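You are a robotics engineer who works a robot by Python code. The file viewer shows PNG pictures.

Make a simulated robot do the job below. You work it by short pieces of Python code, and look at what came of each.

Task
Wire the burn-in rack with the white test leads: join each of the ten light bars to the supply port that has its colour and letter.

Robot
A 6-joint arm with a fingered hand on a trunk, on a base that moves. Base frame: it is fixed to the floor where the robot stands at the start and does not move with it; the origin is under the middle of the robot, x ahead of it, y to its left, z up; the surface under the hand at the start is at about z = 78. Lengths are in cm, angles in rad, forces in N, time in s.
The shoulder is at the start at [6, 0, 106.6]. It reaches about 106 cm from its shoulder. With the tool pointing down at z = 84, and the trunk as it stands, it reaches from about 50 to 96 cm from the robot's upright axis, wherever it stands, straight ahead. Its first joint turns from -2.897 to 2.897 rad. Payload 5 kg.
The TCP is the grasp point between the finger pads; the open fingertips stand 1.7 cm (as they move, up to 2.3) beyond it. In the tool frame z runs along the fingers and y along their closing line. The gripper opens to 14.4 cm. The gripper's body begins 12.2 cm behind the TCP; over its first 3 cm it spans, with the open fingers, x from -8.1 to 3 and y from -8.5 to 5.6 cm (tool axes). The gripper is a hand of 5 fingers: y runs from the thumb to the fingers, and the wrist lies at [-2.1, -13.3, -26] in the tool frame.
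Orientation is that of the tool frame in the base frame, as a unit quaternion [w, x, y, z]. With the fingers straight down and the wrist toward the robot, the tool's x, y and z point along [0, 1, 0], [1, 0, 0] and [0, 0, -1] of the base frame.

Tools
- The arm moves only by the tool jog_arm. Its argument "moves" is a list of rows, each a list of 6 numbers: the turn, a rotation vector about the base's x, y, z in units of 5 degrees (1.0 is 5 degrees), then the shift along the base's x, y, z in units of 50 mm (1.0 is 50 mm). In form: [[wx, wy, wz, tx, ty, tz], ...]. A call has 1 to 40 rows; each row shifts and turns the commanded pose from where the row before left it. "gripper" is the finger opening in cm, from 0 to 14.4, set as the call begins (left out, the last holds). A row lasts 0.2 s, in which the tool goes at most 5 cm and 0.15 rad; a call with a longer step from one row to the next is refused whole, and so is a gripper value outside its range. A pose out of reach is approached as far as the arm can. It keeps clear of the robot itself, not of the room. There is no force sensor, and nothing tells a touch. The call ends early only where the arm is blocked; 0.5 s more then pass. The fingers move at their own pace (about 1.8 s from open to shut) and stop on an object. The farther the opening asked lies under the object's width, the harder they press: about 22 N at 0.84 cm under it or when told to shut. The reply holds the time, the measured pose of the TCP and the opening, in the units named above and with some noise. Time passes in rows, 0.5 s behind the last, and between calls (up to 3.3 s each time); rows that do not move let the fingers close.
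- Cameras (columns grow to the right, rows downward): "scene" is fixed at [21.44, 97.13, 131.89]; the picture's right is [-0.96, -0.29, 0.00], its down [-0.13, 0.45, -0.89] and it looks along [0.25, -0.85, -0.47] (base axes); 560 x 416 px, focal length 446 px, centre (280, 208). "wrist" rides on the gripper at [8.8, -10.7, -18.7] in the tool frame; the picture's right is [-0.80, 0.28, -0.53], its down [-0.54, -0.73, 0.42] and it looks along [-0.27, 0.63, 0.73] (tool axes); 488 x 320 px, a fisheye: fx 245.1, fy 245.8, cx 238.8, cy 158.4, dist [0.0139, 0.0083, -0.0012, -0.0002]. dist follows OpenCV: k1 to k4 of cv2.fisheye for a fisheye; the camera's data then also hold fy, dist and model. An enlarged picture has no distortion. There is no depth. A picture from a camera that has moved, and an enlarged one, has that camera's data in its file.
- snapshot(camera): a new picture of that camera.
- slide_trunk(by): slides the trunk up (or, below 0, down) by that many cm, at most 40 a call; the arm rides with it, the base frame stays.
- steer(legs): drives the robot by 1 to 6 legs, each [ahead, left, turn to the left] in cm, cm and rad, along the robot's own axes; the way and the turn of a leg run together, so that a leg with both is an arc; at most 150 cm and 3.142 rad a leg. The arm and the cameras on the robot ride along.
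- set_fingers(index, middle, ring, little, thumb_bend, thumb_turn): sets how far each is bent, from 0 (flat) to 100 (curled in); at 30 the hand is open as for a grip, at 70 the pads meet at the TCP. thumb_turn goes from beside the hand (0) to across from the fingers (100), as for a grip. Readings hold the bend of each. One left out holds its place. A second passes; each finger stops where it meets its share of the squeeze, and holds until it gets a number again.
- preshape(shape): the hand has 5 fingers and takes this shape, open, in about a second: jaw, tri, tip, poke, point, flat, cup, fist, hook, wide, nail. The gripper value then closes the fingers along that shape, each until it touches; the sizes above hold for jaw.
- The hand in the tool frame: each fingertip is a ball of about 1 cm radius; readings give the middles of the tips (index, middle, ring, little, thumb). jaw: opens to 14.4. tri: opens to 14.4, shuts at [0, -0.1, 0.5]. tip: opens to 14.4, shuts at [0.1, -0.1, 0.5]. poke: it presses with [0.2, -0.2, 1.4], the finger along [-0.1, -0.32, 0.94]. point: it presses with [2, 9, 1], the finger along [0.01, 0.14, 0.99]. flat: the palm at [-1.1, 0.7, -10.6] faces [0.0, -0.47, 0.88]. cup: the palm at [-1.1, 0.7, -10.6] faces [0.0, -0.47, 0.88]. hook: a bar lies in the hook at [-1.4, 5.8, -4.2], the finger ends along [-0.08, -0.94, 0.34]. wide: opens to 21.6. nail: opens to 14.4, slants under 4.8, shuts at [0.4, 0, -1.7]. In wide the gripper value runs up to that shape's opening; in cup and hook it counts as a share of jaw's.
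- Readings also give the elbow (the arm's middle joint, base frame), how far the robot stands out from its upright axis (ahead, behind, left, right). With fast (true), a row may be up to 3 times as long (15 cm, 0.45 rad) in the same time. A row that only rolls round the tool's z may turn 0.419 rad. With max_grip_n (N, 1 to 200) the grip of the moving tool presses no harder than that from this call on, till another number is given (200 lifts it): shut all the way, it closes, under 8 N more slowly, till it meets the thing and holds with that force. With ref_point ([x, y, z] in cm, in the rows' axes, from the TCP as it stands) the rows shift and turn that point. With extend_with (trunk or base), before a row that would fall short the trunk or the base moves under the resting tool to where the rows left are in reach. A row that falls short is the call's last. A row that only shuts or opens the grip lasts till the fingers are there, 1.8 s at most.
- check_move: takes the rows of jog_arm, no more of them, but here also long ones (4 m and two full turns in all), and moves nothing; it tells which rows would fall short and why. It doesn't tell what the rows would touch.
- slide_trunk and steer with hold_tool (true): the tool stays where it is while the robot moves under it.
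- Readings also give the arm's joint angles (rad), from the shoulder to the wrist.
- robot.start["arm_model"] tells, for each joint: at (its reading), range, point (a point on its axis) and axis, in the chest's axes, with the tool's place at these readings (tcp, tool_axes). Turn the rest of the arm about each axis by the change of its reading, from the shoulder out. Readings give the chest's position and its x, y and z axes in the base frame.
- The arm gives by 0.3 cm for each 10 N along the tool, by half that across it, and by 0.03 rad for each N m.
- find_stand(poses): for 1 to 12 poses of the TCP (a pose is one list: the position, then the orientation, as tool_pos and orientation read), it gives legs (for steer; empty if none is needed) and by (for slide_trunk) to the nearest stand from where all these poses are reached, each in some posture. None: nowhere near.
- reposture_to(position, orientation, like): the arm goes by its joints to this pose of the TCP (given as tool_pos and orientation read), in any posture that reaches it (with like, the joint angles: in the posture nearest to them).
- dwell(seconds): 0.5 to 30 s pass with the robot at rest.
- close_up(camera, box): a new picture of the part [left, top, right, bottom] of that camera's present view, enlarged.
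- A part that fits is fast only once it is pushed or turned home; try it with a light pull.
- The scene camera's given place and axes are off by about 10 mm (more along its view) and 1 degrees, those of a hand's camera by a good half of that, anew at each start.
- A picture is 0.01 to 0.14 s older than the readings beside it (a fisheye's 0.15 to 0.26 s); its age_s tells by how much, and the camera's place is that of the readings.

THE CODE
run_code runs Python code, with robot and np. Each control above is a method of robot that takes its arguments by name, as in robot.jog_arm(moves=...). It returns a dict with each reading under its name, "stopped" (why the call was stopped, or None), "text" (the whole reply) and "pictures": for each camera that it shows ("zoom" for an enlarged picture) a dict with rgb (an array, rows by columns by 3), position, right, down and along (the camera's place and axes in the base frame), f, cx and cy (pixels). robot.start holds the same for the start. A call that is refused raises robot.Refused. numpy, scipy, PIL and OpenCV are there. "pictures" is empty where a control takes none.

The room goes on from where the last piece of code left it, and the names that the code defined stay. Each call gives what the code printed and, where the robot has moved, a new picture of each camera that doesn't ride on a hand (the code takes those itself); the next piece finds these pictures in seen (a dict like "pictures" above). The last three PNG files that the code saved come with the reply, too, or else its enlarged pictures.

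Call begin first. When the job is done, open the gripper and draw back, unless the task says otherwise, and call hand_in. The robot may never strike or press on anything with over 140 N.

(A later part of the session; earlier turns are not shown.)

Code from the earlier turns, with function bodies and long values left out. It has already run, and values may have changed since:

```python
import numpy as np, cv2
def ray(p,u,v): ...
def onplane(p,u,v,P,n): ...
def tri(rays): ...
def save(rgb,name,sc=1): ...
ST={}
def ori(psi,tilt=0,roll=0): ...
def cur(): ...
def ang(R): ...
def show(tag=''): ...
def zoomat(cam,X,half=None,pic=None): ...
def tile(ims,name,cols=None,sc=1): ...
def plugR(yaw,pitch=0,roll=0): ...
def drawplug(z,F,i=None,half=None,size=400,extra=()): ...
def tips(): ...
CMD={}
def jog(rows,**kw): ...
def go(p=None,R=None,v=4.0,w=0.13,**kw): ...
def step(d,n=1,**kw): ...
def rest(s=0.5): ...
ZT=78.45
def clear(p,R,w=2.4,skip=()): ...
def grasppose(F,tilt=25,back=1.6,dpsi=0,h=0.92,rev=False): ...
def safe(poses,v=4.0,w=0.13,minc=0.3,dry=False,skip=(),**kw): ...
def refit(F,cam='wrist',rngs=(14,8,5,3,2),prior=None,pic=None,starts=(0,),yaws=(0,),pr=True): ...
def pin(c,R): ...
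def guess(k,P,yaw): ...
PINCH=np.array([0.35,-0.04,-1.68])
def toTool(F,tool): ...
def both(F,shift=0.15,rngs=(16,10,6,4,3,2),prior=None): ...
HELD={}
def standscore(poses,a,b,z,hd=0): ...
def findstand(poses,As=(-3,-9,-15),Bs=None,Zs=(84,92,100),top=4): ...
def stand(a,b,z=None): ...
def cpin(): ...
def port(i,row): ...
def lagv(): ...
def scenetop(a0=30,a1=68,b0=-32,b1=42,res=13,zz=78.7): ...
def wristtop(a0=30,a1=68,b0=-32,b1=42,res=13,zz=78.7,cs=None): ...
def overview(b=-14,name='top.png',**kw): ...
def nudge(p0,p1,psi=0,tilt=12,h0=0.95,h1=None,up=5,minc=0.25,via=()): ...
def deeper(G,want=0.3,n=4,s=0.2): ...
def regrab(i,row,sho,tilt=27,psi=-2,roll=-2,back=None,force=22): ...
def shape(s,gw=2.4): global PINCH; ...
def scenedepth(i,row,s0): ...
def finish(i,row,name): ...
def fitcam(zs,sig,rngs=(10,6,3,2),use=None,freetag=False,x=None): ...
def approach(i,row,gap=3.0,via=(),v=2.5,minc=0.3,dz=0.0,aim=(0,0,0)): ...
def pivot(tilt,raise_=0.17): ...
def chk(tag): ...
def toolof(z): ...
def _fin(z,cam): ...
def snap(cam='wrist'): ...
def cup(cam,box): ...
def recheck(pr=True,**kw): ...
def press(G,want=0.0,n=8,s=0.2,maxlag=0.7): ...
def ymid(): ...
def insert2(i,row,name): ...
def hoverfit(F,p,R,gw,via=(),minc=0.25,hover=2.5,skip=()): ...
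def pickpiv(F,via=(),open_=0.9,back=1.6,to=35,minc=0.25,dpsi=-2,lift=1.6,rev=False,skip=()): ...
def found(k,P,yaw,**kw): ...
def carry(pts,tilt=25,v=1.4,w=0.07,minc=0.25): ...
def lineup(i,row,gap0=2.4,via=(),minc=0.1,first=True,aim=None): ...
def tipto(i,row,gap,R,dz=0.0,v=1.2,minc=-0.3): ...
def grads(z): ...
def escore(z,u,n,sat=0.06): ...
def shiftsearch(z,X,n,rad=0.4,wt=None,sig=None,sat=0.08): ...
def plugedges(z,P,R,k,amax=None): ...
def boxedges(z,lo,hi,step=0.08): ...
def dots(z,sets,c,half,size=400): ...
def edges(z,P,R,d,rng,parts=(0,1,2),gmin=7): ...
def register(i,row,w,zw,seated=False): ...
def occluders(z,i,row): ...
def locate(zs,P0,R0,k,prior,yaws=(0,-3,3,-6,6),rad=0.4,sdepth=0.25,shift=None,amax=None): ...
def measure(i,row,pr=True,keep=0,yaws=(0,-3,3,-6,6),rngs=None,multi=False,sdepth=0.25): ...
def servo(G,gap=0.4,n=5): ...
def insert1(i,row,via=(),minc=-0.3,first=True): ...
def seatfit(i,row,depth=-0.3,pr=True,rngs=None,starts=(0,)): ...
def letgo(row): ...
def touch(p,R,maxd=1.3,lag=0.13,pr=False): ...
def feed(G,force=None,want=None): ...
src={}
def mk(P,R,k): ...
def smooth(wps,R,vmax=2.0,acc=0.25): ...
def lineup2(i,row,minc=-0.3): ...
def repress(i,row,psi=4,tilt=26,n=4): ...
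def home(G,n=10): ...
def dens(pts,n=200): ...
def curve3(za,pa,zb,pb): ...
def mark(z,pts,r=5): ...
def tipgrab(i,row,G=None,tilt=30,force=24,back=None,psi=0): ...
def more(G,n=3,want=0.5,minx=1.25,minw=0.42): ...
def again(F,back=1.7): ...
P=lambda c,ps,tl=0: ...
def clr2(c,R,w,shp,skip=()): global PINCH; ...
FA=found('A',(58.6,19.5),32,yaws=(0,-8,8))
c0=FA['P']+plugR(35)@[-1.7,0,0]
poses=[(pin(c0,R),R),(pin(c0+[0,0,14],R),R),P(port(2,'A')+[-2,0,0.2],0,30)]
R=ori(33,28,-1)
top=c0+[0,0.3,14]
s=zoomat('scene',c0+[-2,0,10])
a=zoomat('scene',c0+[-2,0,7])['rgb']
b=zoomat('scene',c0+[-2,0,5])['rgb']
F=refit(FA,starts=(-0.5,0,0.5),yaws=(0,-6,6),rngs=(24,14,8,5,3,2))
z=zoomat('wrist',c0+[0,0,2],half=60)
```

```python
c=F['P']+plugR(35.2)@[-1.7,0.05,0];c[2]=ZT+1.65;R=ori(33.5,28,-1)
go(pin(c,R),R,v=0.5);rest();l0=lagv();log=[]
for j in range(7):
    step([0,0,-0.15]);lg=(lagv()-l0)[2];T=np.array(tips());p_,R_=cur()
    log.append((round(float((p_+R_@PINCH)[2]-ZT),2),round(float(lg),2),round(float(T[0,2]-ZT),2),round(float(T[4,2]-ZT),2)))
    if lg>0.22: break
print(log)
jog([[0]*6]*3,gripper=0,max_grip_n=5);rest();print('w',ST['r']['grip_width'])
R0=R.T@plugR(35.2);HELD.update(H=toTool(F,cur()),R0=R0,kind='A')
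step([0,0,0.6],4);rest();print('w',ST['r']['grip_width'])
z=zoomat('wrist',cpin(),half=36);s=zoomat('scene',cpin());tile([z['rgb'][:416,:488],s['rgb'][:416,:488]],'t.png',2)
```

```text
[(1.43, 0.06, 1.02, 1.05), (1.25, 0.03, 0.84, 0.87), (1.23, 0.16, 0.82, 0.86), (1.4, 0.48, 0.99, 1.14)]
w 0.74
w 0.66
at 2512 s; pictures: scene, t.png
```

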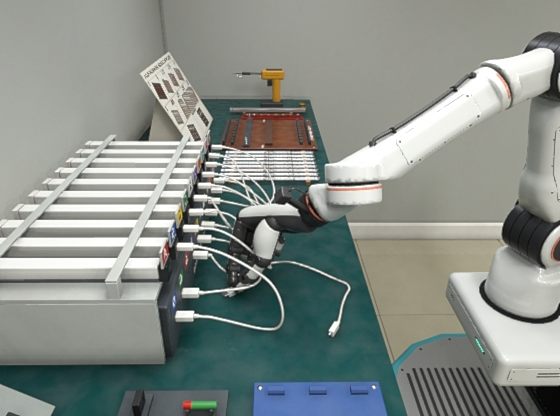

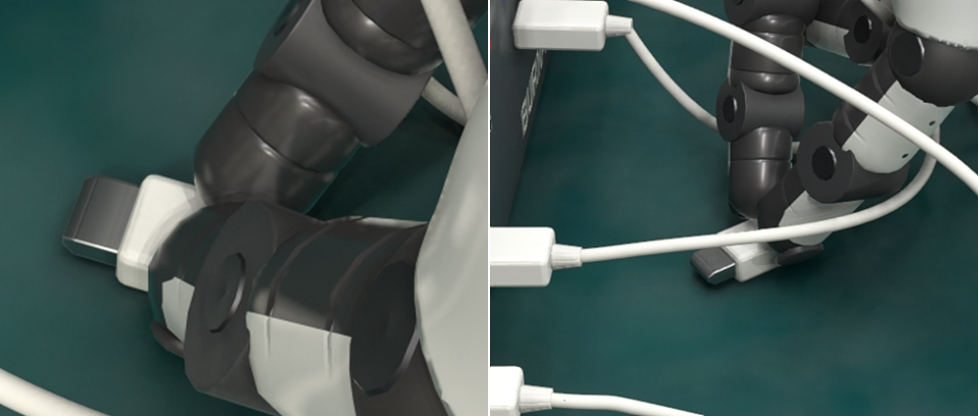

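```python
HELD.clear();jog([[0]*6]*2,gripper=2.8);go(pin(c0+[0,0.1,3],R),R,v=0.7);go(pin(c0+[0,0.3,8],R),R,v=0.8,gripper=3.6);go(pin(c0+[0,0.3,14.5],R),R,v=0.8)
safe([P((50,18,98),25,20),P((42,12,94),10,8)],v=2.5,gripper=1.6);rest()
save(scenetop(30,66,-10,42,res=14),'top.png')
s1=zoomat('scene',[50,14,81]);z=zoomat('wrist',[50,14,81],half=62);save(s1['rgb'],'s.png');save(z['rgb'],'w.png')
```

```text
at 2522 s; pictures: scene, top.png, s.png, w.png
```

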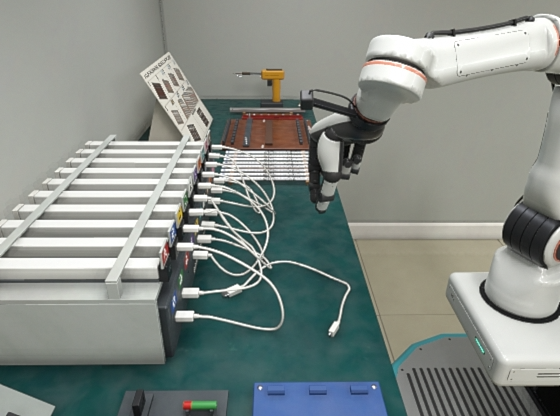

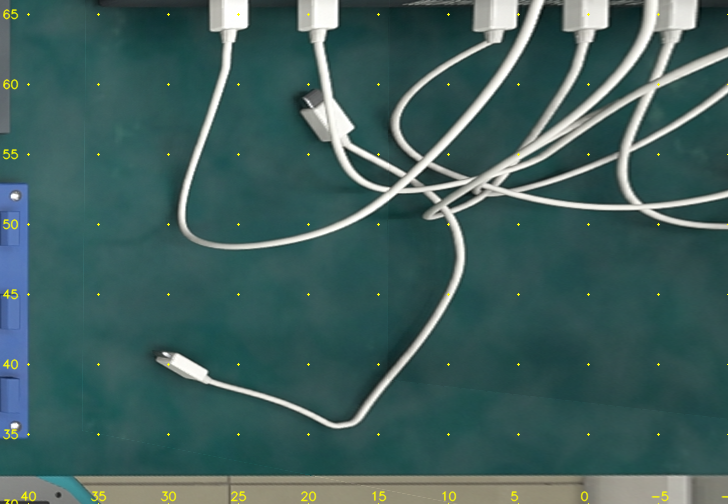

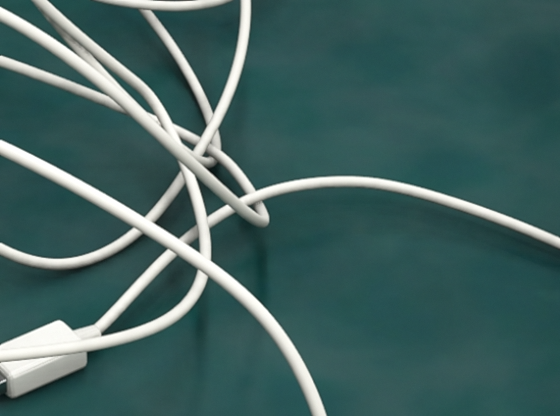

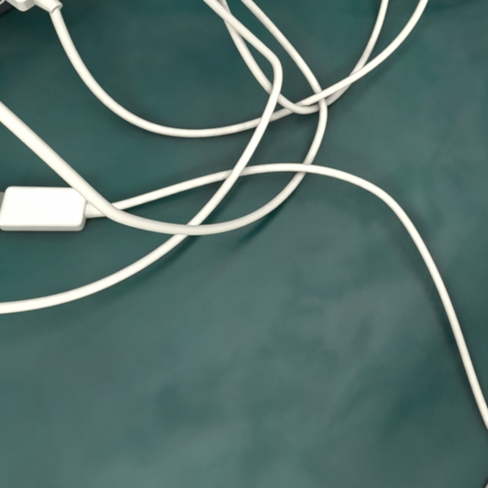

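```python
R=ori(3,12);c=np.array([47.0,10.8,79.72])
safe([(pin(c+[-1,0,7],R),R),(pin(c+[0,0,2.3],R),R)],gripper=1.6,v=2.5);rest();go(pin(c,R),R,v=0.5);rest()
jog([[0]*6]*2,gripper=0,max_grip_n=6);rest();print(ST['r']['grip_width']);ims=[]
for q in[(45,9.8,80.6),(42.5,8.5,81),(40.8,7.6,81.2)]:
    R=ori(12,12);safe([(pin(q,R),R)],v=0.5,w=0.04);rest();ims.append(zoomat('scene',[50,13,81])['rgb'])
ims.append(np.pad(zoomat('wrist',[50,13,80],half=50)['rgb'][:416],((0,0),(0,72),(0,0))));tile(ims,'t.png',2)
```

```text
0.0
at 2534 s; pictures: scene, t.png
```

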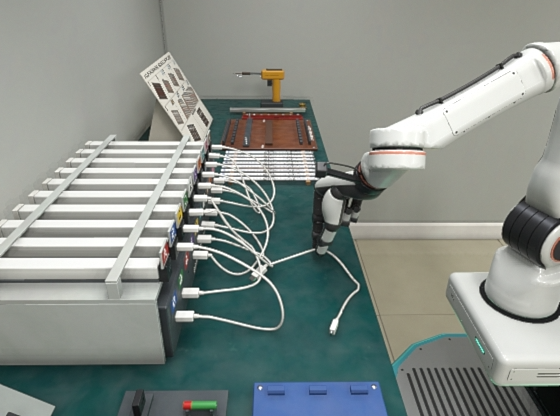

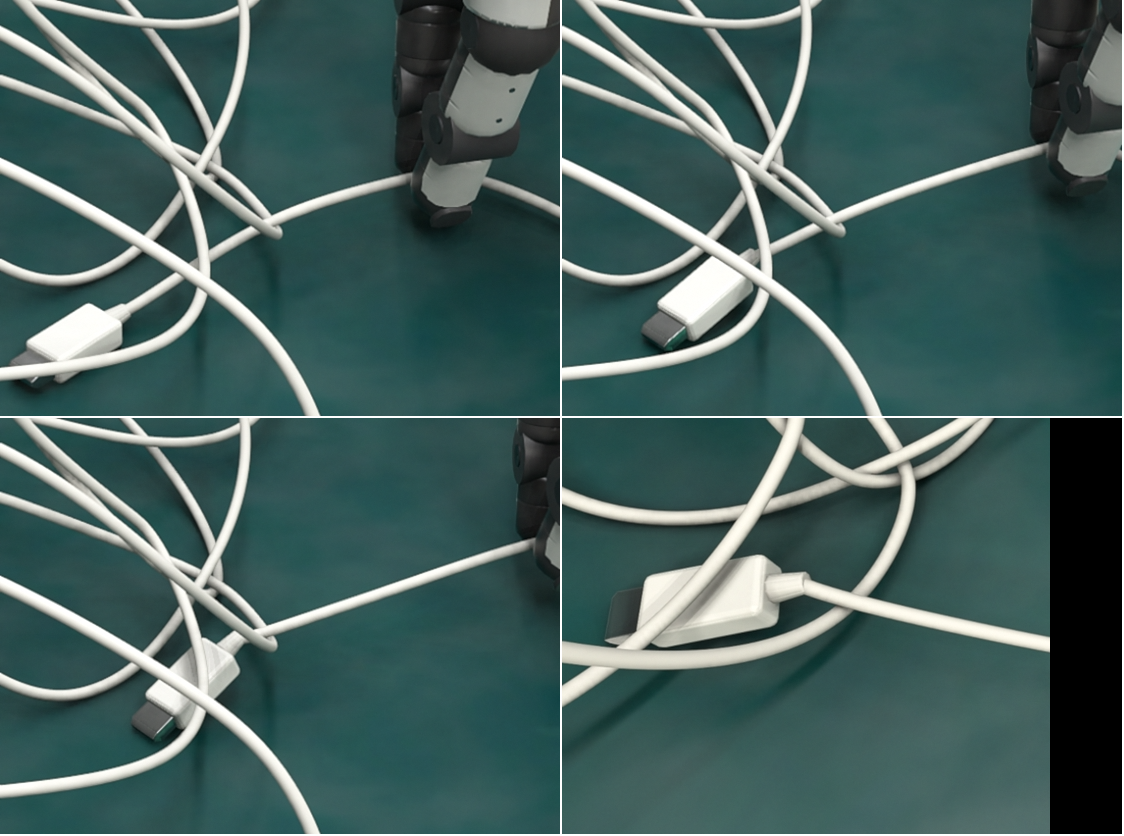

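```python
ims=[]
for q in[(39.5,6.8,81.5),(38.4,5.8,81.8)]:
    R=ori(18,12);safe([(pin(q,R),R)],v=0.4,w=0.04);rest();ims.append(zoomat('scene',[50,13,81])['rgb']);ims.append(np.pad(zoomat('wrist',[49,12,80],half=50)['rgb'][:416],((0,0),(0,72),(0,0))))
tile(ims,'t.png',2)
```

```text
at 2538 s; pictures: scene, t.png
```

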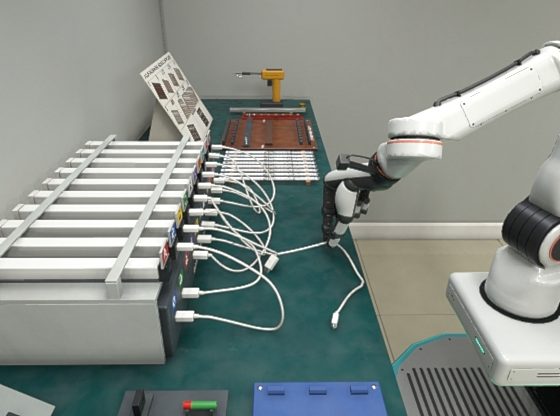

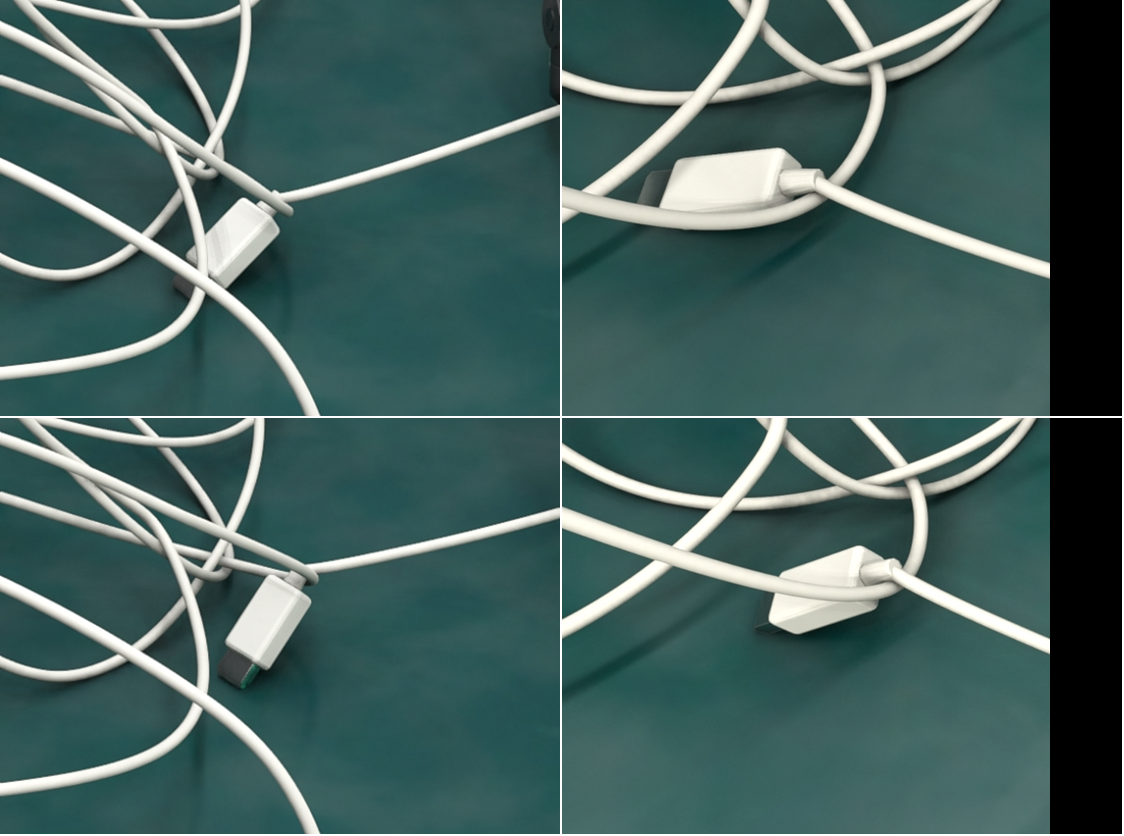

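```python
R=ori(18,10);ims=[]
safe([(pin(q,R),R) for q in[(39.5,6.5,82.5),(41.2,7.5,87),(44,9,91.3),(47,10.5,93)]],v=0.6,w=0.04);rest();ims.append(zoomat('scene',[50,13,83])['rgb'])
safe([(pin((47.3,10.7,95),R),R)],v=0.4);rest();ims.append(zoomat('scene',[50,13,83])['rgb'])
ims.append(np.pad(zoomat('wrist',[50,12,82],half=45)['rgb'][:416],((0,0),(0,72),(0,0))));tile(ims,'t.png',2)
```

```text
at 2547 s; pictures: scene, t.png
```

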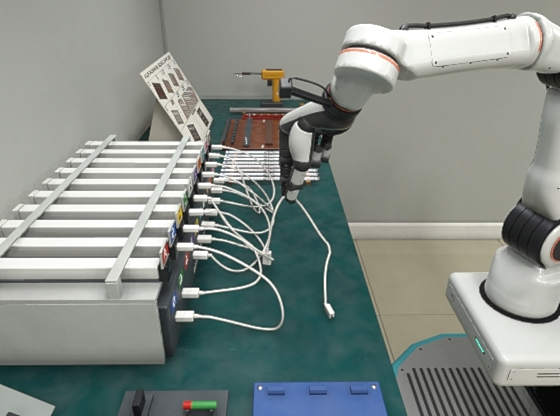

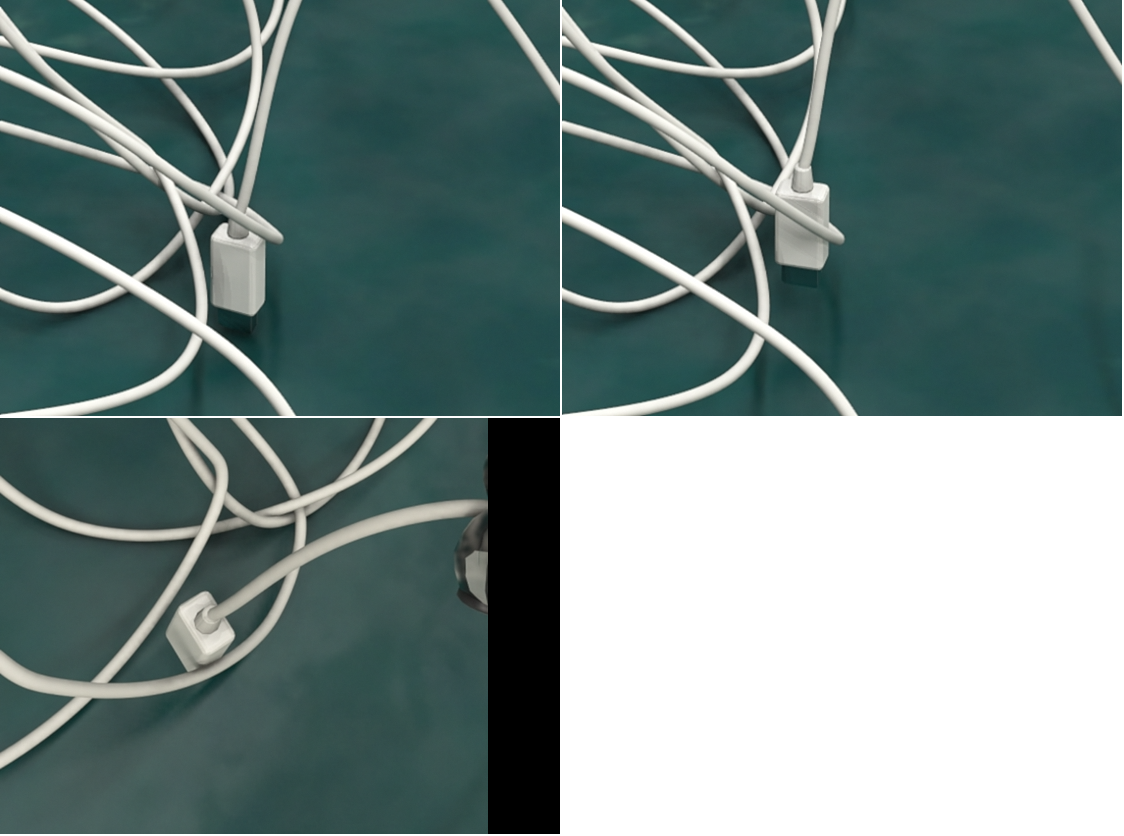

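```python
R=ori(18,10);safe([(pin((47.3,10.7,100),R),R)],v=0.5);rest();a=zoomat('scene',[50,13,85])['rgb']
safe([P((43,8,99.5),10,10),P((39.7,3.5,97),0,10)],v=0.7,w=0.04);rest(1.5)
s=zoomat('scene',[43,4,83]);z=zoomat('wrist',[43.3,3.5,83],half=40);tile([a,s['rgb']],'s.png',2);save(z['rgb'],'w.png')
```

```text
at 2556 s; pictures: scene, s.png, w.png
```

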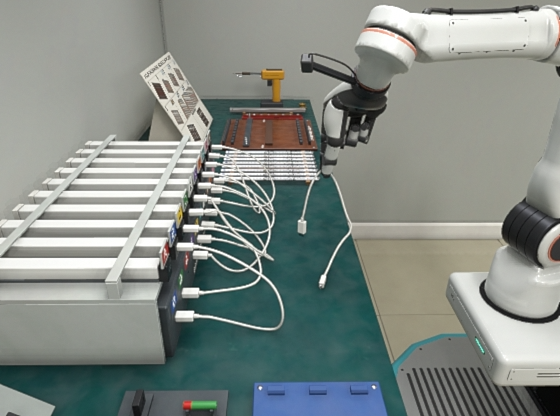

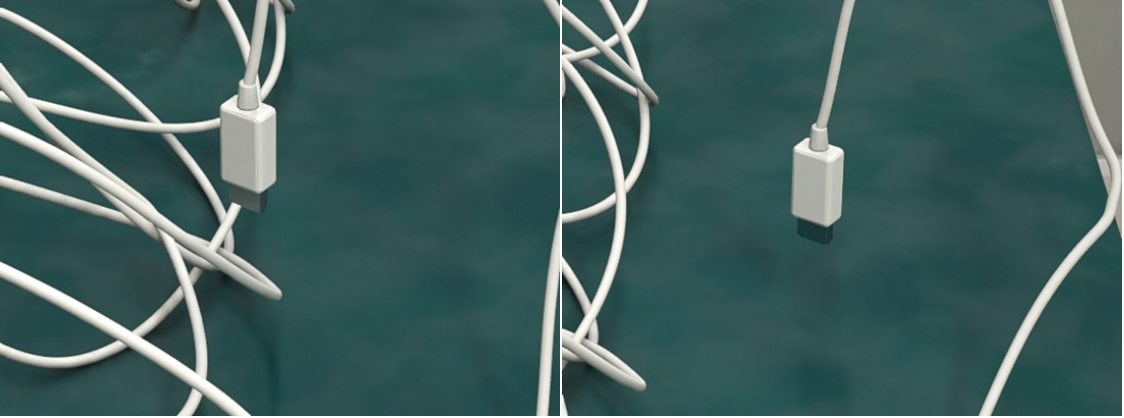

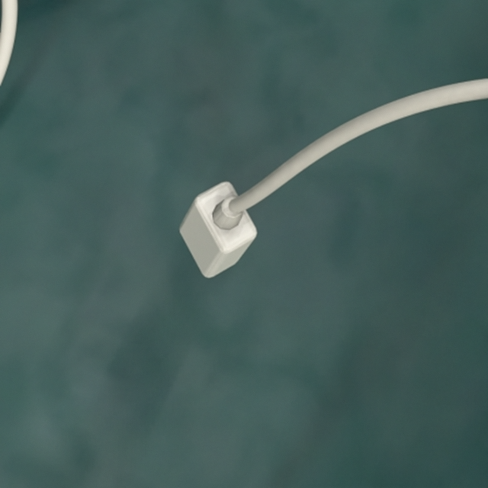

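```python
T=tri([ray(s,258,126),ray(z,230,206)]);print(T);tipz=T[0][2]-4.5;R=CMD['R']
c=cpin()+[43.8-T[0][0],5.5-T[0][1],-(tipz-ZT)];u=np.array([-0.45,-0.89,0]);print(c)
wp=[c+[0,0,1.0],c+u*1.5+[0,0,0.1],c+u*3.5+[0,0,-0.6],c+u*5.5+[0,0,-2],c+u*8+[0.8,0,-6],c+u*11+[2,0,-(c[2]-80.8)]]
print(np.round(wp,1))
safe([(pin(x,R),R) for x in wp],v=0.6);rest()
jog([[0]*6]*2,gripper=1.8);step([0,0,4],3);safe([P((39,-2,93),10,5)],v=2.5);shape('nail',2.5);safe([P((39,1,88),40,0)],v=2.5);rest()
save(scenetop(30,66,-14,42,res=13),'top.png');save(zoomat('wrist',[42,3,79],half=55)['rgb'],'w.png')
```

```text
(array([44.155,  4.633, 86.652]), [0.21491122373462618, 0.21491122373464838])
[39.345  4.367 93.298]
[[39.3  4.4 94.3]
 [38.7  3.  93.4]
 [37.8  1.3 92.7]
 [36.9 -0.5 91.3]
 [36.5 -2.8 87.3]
 [36.4 -5.4 80.8]]
at 2574 s; pictures: scene, top.png, w.png
```

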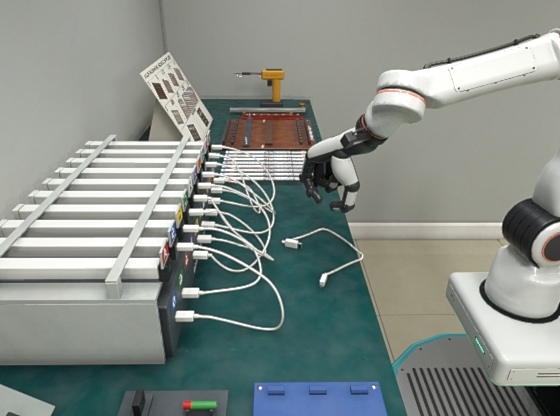

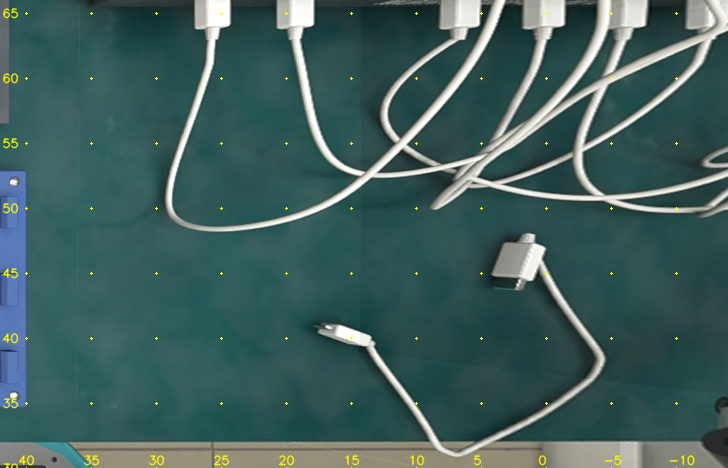

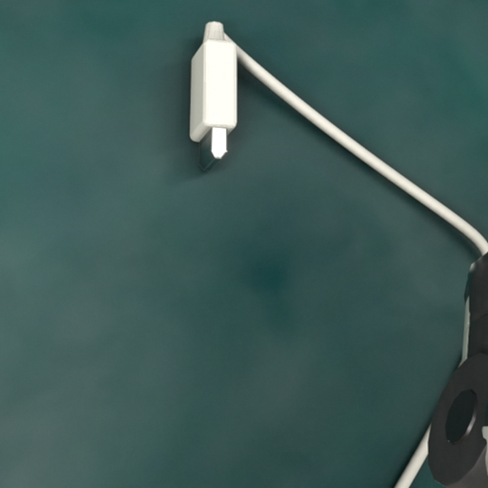

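```python
F0=mk([44.6,3.6,ZT+0.8],plugR(166,0,90),'A')
z=zoomat('wrist',[46,3.3,79.2],half=40);s=zoomat('scene',[46,3.3,79.2]);z['occ']=[];s['occ']=[]
B=both(F0,rngs=(24,16,10,6,4,3,2));tile([drawplug(z,B,half=5),drawplug(s,B,half=5)],'t.png',2);print(B['P'],B['R'].round(2))
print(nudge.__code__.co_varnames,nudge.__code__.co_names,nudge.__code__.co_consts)
```

```text
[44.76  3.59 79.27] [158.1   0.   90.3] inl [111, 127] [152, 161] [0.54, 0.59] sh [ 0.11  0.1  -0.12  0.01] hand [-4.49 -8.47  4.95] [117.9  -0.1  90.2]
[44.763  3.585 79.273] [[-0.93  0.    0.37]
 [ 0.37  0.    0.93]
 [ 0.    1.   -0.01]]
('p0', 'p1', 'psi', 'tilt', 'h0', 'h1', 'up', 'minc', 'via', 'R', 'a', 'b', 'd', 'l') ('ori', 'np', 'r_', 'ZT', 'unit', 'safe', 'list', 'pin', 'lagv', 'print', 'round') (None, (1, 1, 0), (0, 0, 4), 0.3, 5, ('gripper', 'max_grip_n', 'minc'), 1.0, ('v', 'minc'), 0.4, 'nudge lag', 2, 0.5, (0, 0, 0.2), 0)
at 2574 s; pictures: t.png
```

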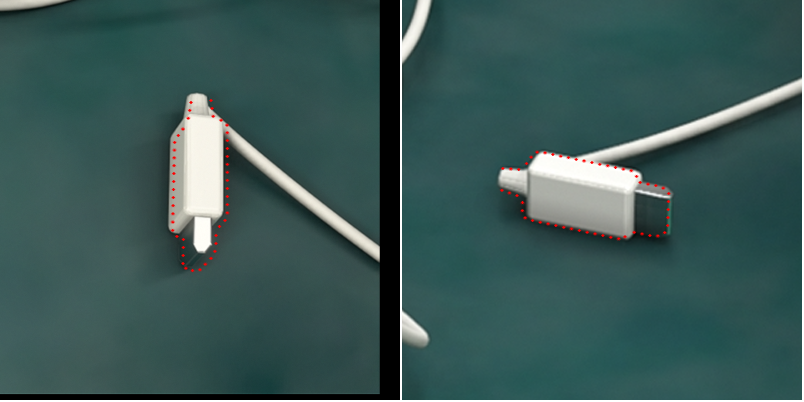

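```python
n=np.array([0.37,0.93]);ax=np.array([-0.93,0.37]);m=np.array([44.85,3.59])-ax*0.5
nudge(tuple(m-n*2.0),tuple(m+n*0.6),psi=68,tilt=0,h0=1.8,up=5);safe([P((40,3,87),0,0)],v=2,gripper=2.5);rest()
z=zoomat('wrist',[45.5,4,79.2],half=45);s=zoomat('scene',[45.5,4,79.2]);tile([z['rgb'][:416,:488],s['rgb'][:416,:488]],'t.png',2)
```

```text
nudge lag [-0.04 -0.32 -0.19] [ 0.05 -0.29 -0.04]
at 2582 s; pictures: scene, t.png
```

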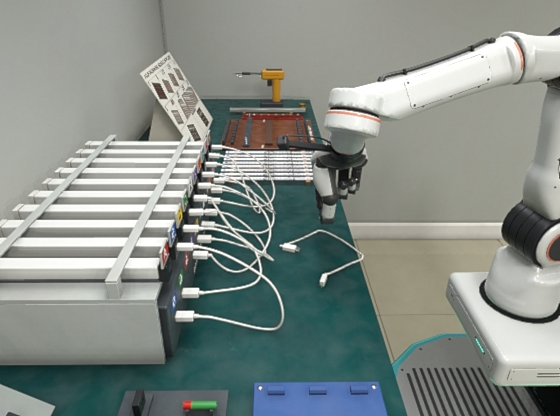

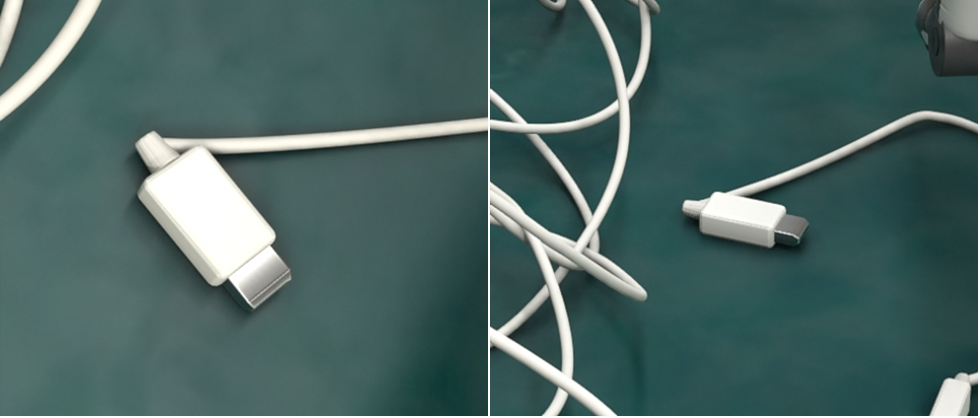

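```python
F=refit(guess('A',(45.2,4.8),155),starts=(-0.5,0,0.5),yaws=(0,-8,8),rngs=(24,14,8,5,3,2));save(drawplug(F['z'],F,half=4),'t.png')
p,R=grasppose(F,0,back=0.9,h=0.7,dpsi=-2,rev=True);print(ang(R),clear(p,R,2.5))
poses=[(p,R),P((42,15,88),-60),P((42,29,84),-95),P((42,30,79.3),-100)]
findstand(poses,As=(-5,-9,-13),Bs=(22,30,38,44),Zs=(84,90),top=5)
findstand([P((42,30,79.3),78),P((45,38,84),30),P((48.5,41.5,80.5),0),P((48.5,41.5,81),0,28)],As=(-9,-13),Bs=(22,30,38,44),Zs=(80,84),top=5)
```

```text
A wrist [45.42  4.97 78.95] [157.7  -0.   -0. ] inl [151] [187] [0.4]
[-24.252   0.     -0.   ] (2.1, 'table')
  stand -5 44 90 [0.56 0.61 1.31]
  stand -5 38 90 [0.55 0.54 1.36]
  stand -9 38 90 [0.55 0.53 1.42]
  stand -9 44 90 [0.55 0.52 1.38]
  stand -9 30 90 [0.49 0.44 1.49]
  stand -13 44 80 [0.5  0.46 0.64]
  stand -13 22 80 [0.46 0.41 0.74]
  stand -13 38 80 [0.45 0.41 0.62]
  stand -13 44 84 [0.43 0.39 0.52]
  stand -13 30 80 [0.43 0.39 0.66]
at 2582 s; pictures: t.png
```

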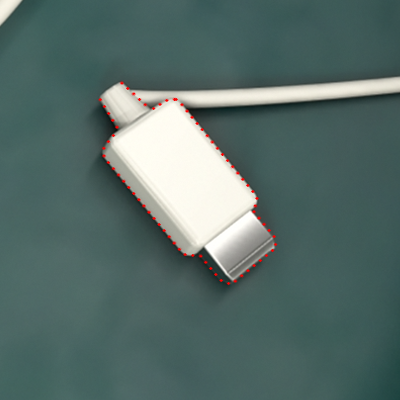

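```python
safe([P((42,12,93),-10,0)]);stand(-10,41,88)
G=pickpiv(F,to=0,back=0.95,rev=True)
safe([P((44,9,86),-35),P((42,20,88),-70),P((40.7,30,84),-98)],v=1.2,w=0.06);G=recheck(rngs=(16,10,6,4,2))
R=ori(-98,0);go(pin((40.6,31,ZT+0.85),R),R,v=0.6);rest()
jog([[0]*6]*2,gripper=2.5);step([0,0,1.2],2);step([0,0,3],2);HELD.clear()
safe([P((41,31,91),-60),P((43,38,92),0,10)],v=2.5);rest()
save(scenetop(30,66,-6,46,res=14),'top.png');z=zoomat('wrist',[47,44,79],half=70);save(z['rgb'],'w.png');s=zoomat('scene',[47,42,79]);save(s['rgb'],'s.png')
```

```text
chest [-10.1  40.8  87.6]
 t 2592.9 p [41.55 11.5  91.36] ang [-10.1  -0.2   0.1] w 2.43 J [ 0.33  0.1   1.69 -1.12  1.55  1.12] stop None
A wrist [45.55  4.71 78.95] [158.  -0.   0.] inl [136] [206] [0.46]
touch (h,lag) [(0.73, 0.15), (0.71, 0.24), (0.63, 0.27)]
in hand [ 1.06  0.06 -0.09] [-177.3    0.2    0.3] inl [116] w 1.34
in hand [ 1.06  0.04 -0.15] [-177.4    0.4    0.4] inl [123] w 1.27
in hand [ 1.06  0.04 -0.15] [-177.4    0.7   -1. ] inl [128] w 1.27
at 2624 s; pictures: scene, top.png, w.png, s.png
```

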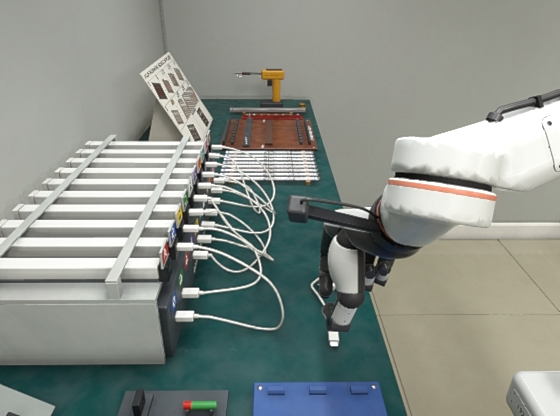

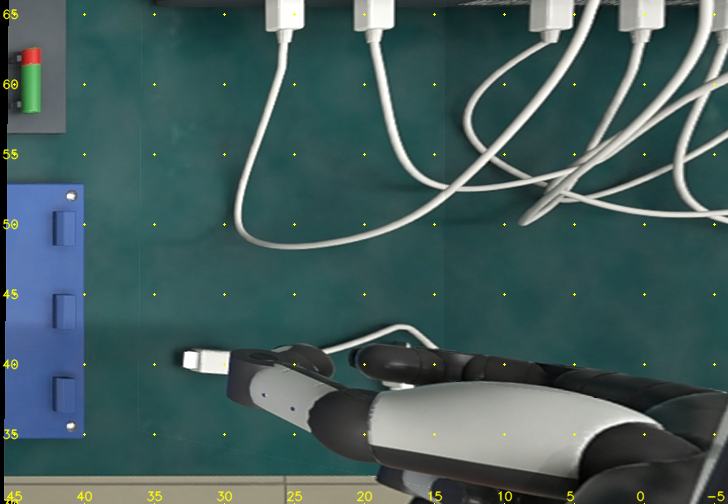

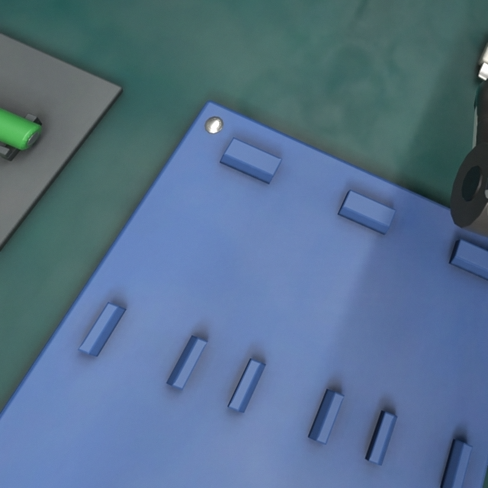

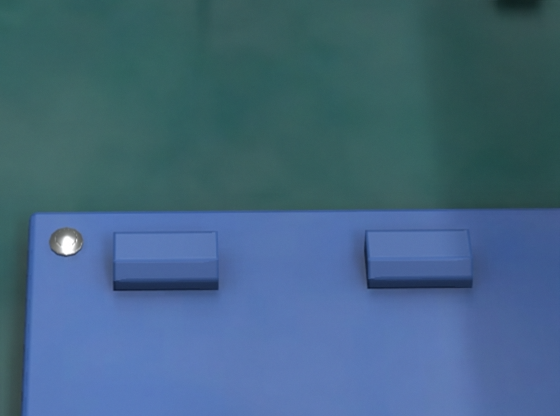

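```python
for nm,us,uw in[('top far L',(114,233),(233,139)),('top far R',(217,232),(281,158)),('top near L',(114,260),(226,154)),('top near R',(218,259),(275,174)),('slope L',(114,281),(220,161)),('slope R',(218,280),(269,182)),('plate corner',(31,213),(209,102)),('2 far L',(366,230),(349,191)),('2 near R',(471,257),(390,225))]:
    T=tri([ray(s,*us),ray(z,*uw)]);print(nm,T[0].round(2),np.round(T[1][0],2))
print(onplane(s,114,290,np.array([0,43.2,0]),np.array([0,1.,0])))
z2=zoomat('wrist',[49.8,42.4,79.6],half=16);save(z2['rgb'],'w.png')
```

```text
top far L [50.97 41.92 80.25] 0.08
top far R [48.64 41.79 80.1 ] 0.13
top near L [50.93 42.57 80.12] 0.05
top near R [48.59 42.48 80.02] 0.08
slope L [50.98 42.87 79.8 ] 0.1
slope R [48.62 42.83 79.75] 0.11
plate corner [52.9  40.69 79.51] 0.04
2 far L [45.19 41.91 80.24] 0.12
2 near R [42.78 42.45 79.95] 0.09
[50.883 43.2   79.878]
at 2624 s; pictures: w.png
```

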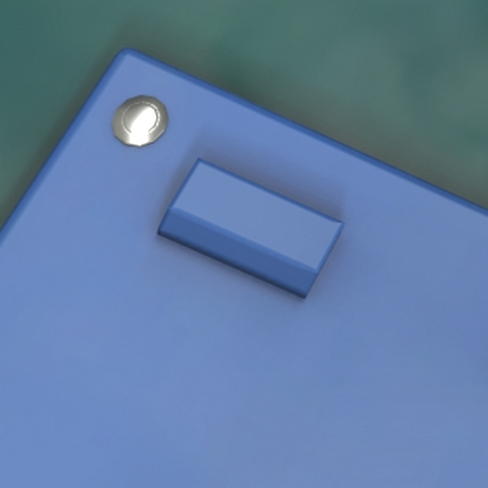

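```python
import inspect
save(scenetop(30,68,-5,55,15),'top.png')
s=snap('scene');save(s['rgb'],'s.png');w=snap('wrist');save(w['rgb'],'w.png');show()
```

```text
t 2623.6 p [42.87 38.01 90.1 ] ang [ 0.2 10.1 -0.3] w 2.48 J [-0.26 -0.08  1.94 -1.18  1.63  1.57] stop None
at 2624 s; pictures: top.png, s.png, w.png
```

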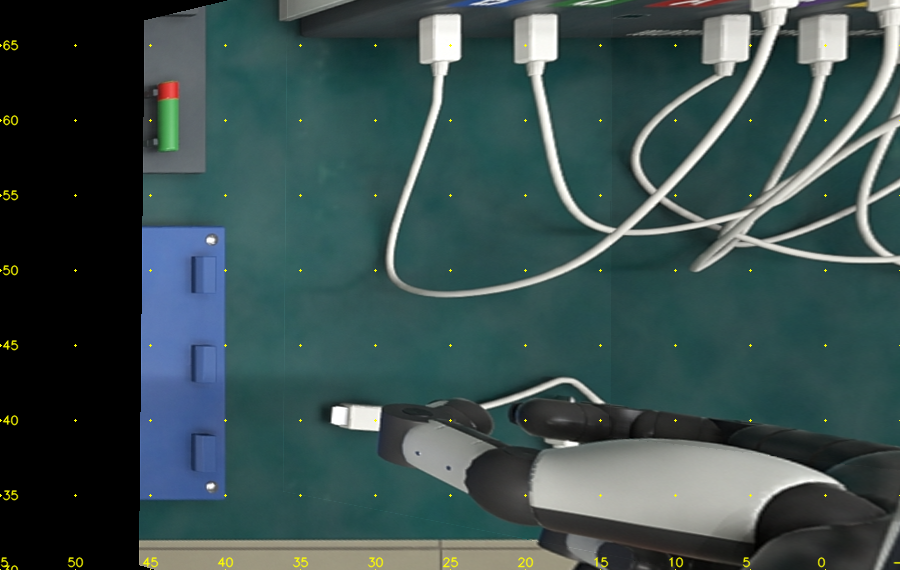

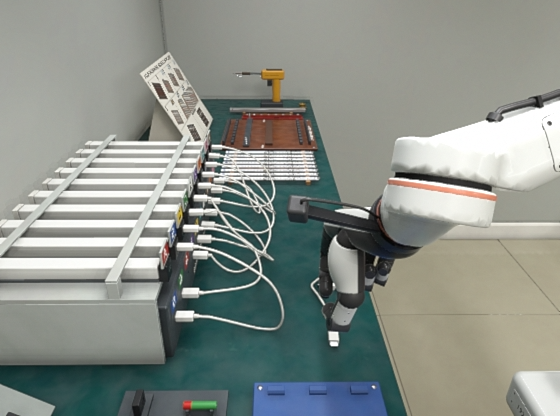

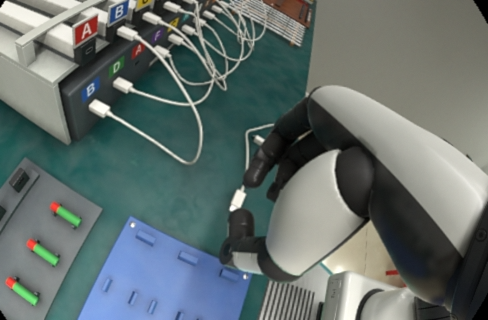

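```python
print(safe([P([40,40,103],0,10)],dry=True))
safe([P([40,40,103],0,10)]);rest()
save(scenetop(30,68,-5,46,17),'top.png')
w=snap('wrist');save(w['rgb'],'w.png');show()
```

```text
((12.31, 'tray'), 0.69, np.float64(1.74))
 t 2625.2 p [ 39.85  39.97 101.13] ang [ 0.2 10.1 -0.3] w 2.48 J [-0.32 -0.16  1.75 -1.31  1.97  1.3 ] stop None
at 2625 s; pictures: scene, top.png, w.png
```

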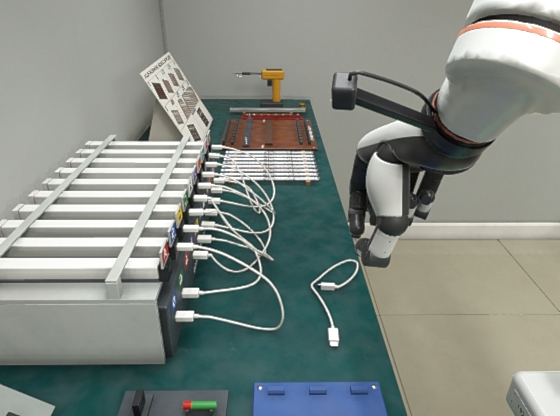

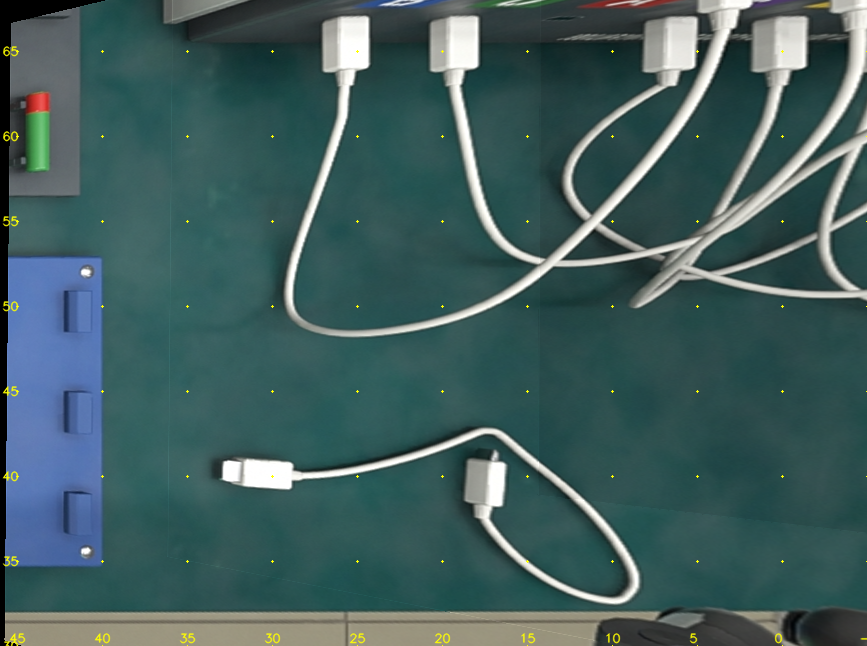

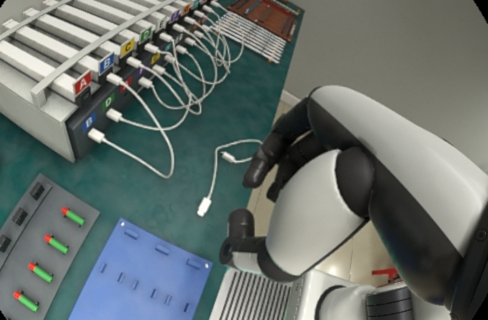

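```python
print(src['plugedges'][1][:1500])
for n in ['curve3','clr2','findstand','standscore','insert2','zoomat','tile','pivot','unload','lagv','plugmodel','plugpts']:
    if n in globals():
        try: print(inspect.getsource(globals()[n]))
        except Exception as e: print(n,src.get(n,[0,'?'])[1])
a=zoomat('scene',[40.3,31.5,79],half=20);b=zoomat('scene',[40,18,79],half=20)
tile([a['rgb'],b['rgb']],'t.png',2)
z=cup('scene',[160,200,300,345]);save(z['rgb'],'z.png')
```

```text
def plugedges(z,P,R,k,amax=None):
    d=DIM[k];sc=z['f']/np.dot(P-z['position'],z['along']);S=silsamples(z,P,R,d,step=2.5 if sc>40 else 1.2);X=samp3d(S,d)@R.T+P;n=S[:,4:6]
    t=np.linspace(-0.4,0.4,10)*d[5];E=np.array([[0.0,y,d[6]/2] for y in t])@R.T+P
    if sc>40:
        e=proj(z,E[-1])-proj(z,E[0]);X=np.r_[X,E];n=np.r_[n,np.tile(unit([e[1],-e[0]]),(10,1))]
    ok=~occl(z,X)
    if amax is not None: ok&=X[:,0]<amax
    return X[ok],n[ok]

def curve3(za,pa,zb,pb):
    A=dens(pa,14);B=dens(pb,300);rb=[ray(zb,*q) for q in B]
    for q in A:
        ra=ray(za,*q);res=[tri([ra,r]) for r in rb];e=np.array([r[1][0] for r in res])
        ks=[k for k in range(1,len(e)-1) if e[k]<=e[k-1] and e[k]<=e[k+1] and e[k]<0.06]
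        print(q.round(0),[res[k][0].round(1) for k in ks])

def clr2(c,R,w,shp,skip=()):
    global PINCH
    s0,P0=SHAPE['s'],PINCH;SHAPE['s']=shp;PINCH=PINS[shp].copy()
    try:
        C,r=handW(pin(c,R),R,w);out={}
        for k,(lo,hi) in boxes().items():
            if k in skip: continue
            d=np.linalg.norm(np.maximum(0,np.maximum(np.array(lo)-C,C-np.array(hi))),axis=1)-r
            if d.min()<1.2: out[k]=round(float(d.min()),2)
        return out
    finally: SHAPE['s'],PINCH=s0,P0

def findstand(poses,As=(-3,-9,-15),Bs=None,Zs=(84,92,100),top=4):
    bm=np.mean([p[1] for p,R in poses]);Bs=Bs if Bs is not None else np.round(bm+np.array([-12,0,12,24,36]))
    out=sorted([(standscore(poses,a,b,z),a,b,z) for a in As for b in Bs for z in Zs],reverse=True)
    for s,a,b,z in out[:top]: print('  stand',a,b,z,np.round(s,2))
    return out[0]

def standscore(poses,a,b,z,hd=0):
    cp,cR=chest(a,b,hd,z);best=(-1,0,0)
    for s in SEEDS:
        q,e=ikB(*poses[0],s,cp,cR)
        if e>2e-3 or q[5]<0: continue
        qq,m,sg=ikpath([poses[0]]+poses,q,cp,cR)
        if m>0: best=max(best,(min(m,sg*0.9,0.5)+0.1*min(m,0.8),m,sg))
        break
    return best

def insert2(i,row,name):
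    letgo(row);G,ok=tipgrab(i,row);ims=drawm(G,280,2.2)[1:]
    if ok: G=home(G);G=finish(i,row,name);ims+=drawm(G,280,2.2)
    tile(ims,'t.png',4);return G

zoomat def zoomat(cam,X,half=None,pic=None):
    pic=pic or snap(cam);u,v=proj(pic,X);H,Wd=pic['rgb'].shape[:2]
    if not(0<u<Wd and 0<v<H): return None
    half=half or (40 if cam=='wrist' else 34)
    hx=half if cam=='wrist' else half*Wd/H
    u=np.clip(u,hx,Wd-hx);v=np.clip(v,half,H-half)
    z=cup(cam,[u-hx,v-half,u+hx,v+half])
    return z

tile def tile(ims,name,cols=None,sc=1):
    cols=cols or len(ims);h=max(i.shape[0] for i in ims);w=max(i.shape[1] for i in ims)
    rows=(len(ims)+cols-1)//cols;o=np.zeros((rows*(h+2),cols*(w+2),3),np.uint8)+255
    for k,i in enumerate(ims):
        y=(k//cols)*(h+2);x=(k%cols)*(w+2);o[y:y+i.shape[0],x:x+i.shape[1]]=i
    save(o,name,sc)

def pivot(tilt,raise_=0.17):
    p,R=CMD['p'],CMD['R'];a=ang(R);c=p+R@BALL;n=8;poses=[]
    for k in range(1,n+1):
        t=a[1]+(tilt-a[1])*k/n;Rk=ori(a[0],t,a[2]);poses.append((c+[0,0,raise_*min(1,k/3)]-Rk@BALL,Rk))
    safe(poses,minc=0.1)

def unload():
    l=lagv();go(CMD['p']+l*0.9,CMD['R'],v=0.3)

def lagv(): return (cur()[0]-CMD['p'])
at 2625 s; pictures: t.png, z.png
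```

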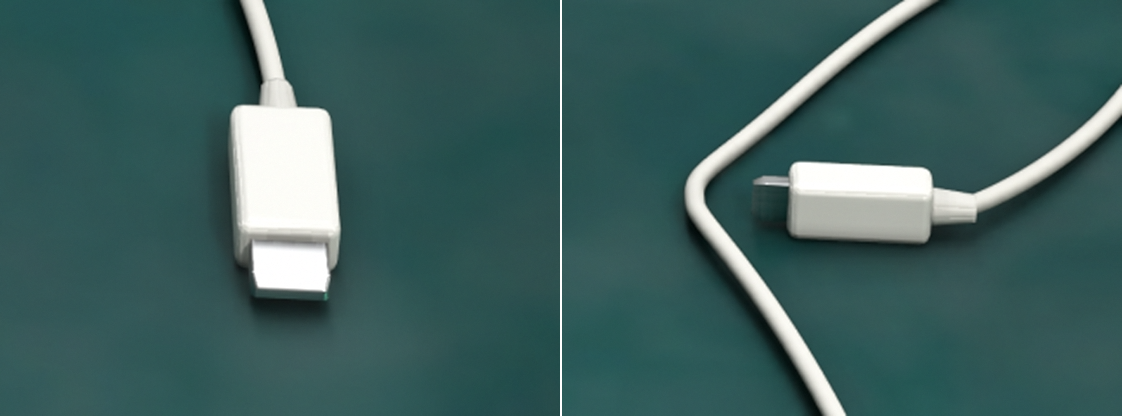

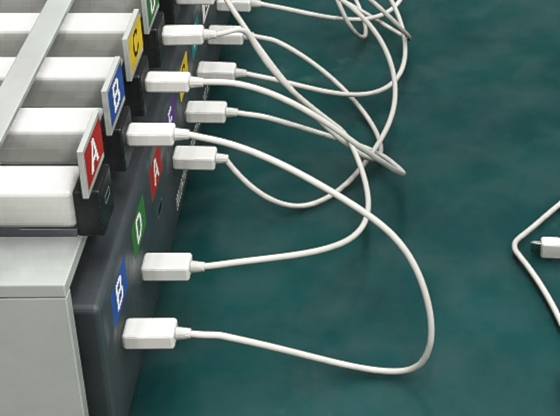

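```python
zs_=cup('scene',[160,200,300,345]);zw_=cup('wrist',[70,30,220,190])
tile([zs_['rgb'],zw_['rgb']],'t.png',2);print(zw_['position'].round(1),zw_['rgb'].shape)
save(zw_['rgb'],'zw.png',2);save(zs_['rgb'],'zs.png',2)
```

```text
[ 45.2  51.1 121.7] (488, 488, 3)
at 2625 s; pictures: t.png, zw.png, zs.png
```

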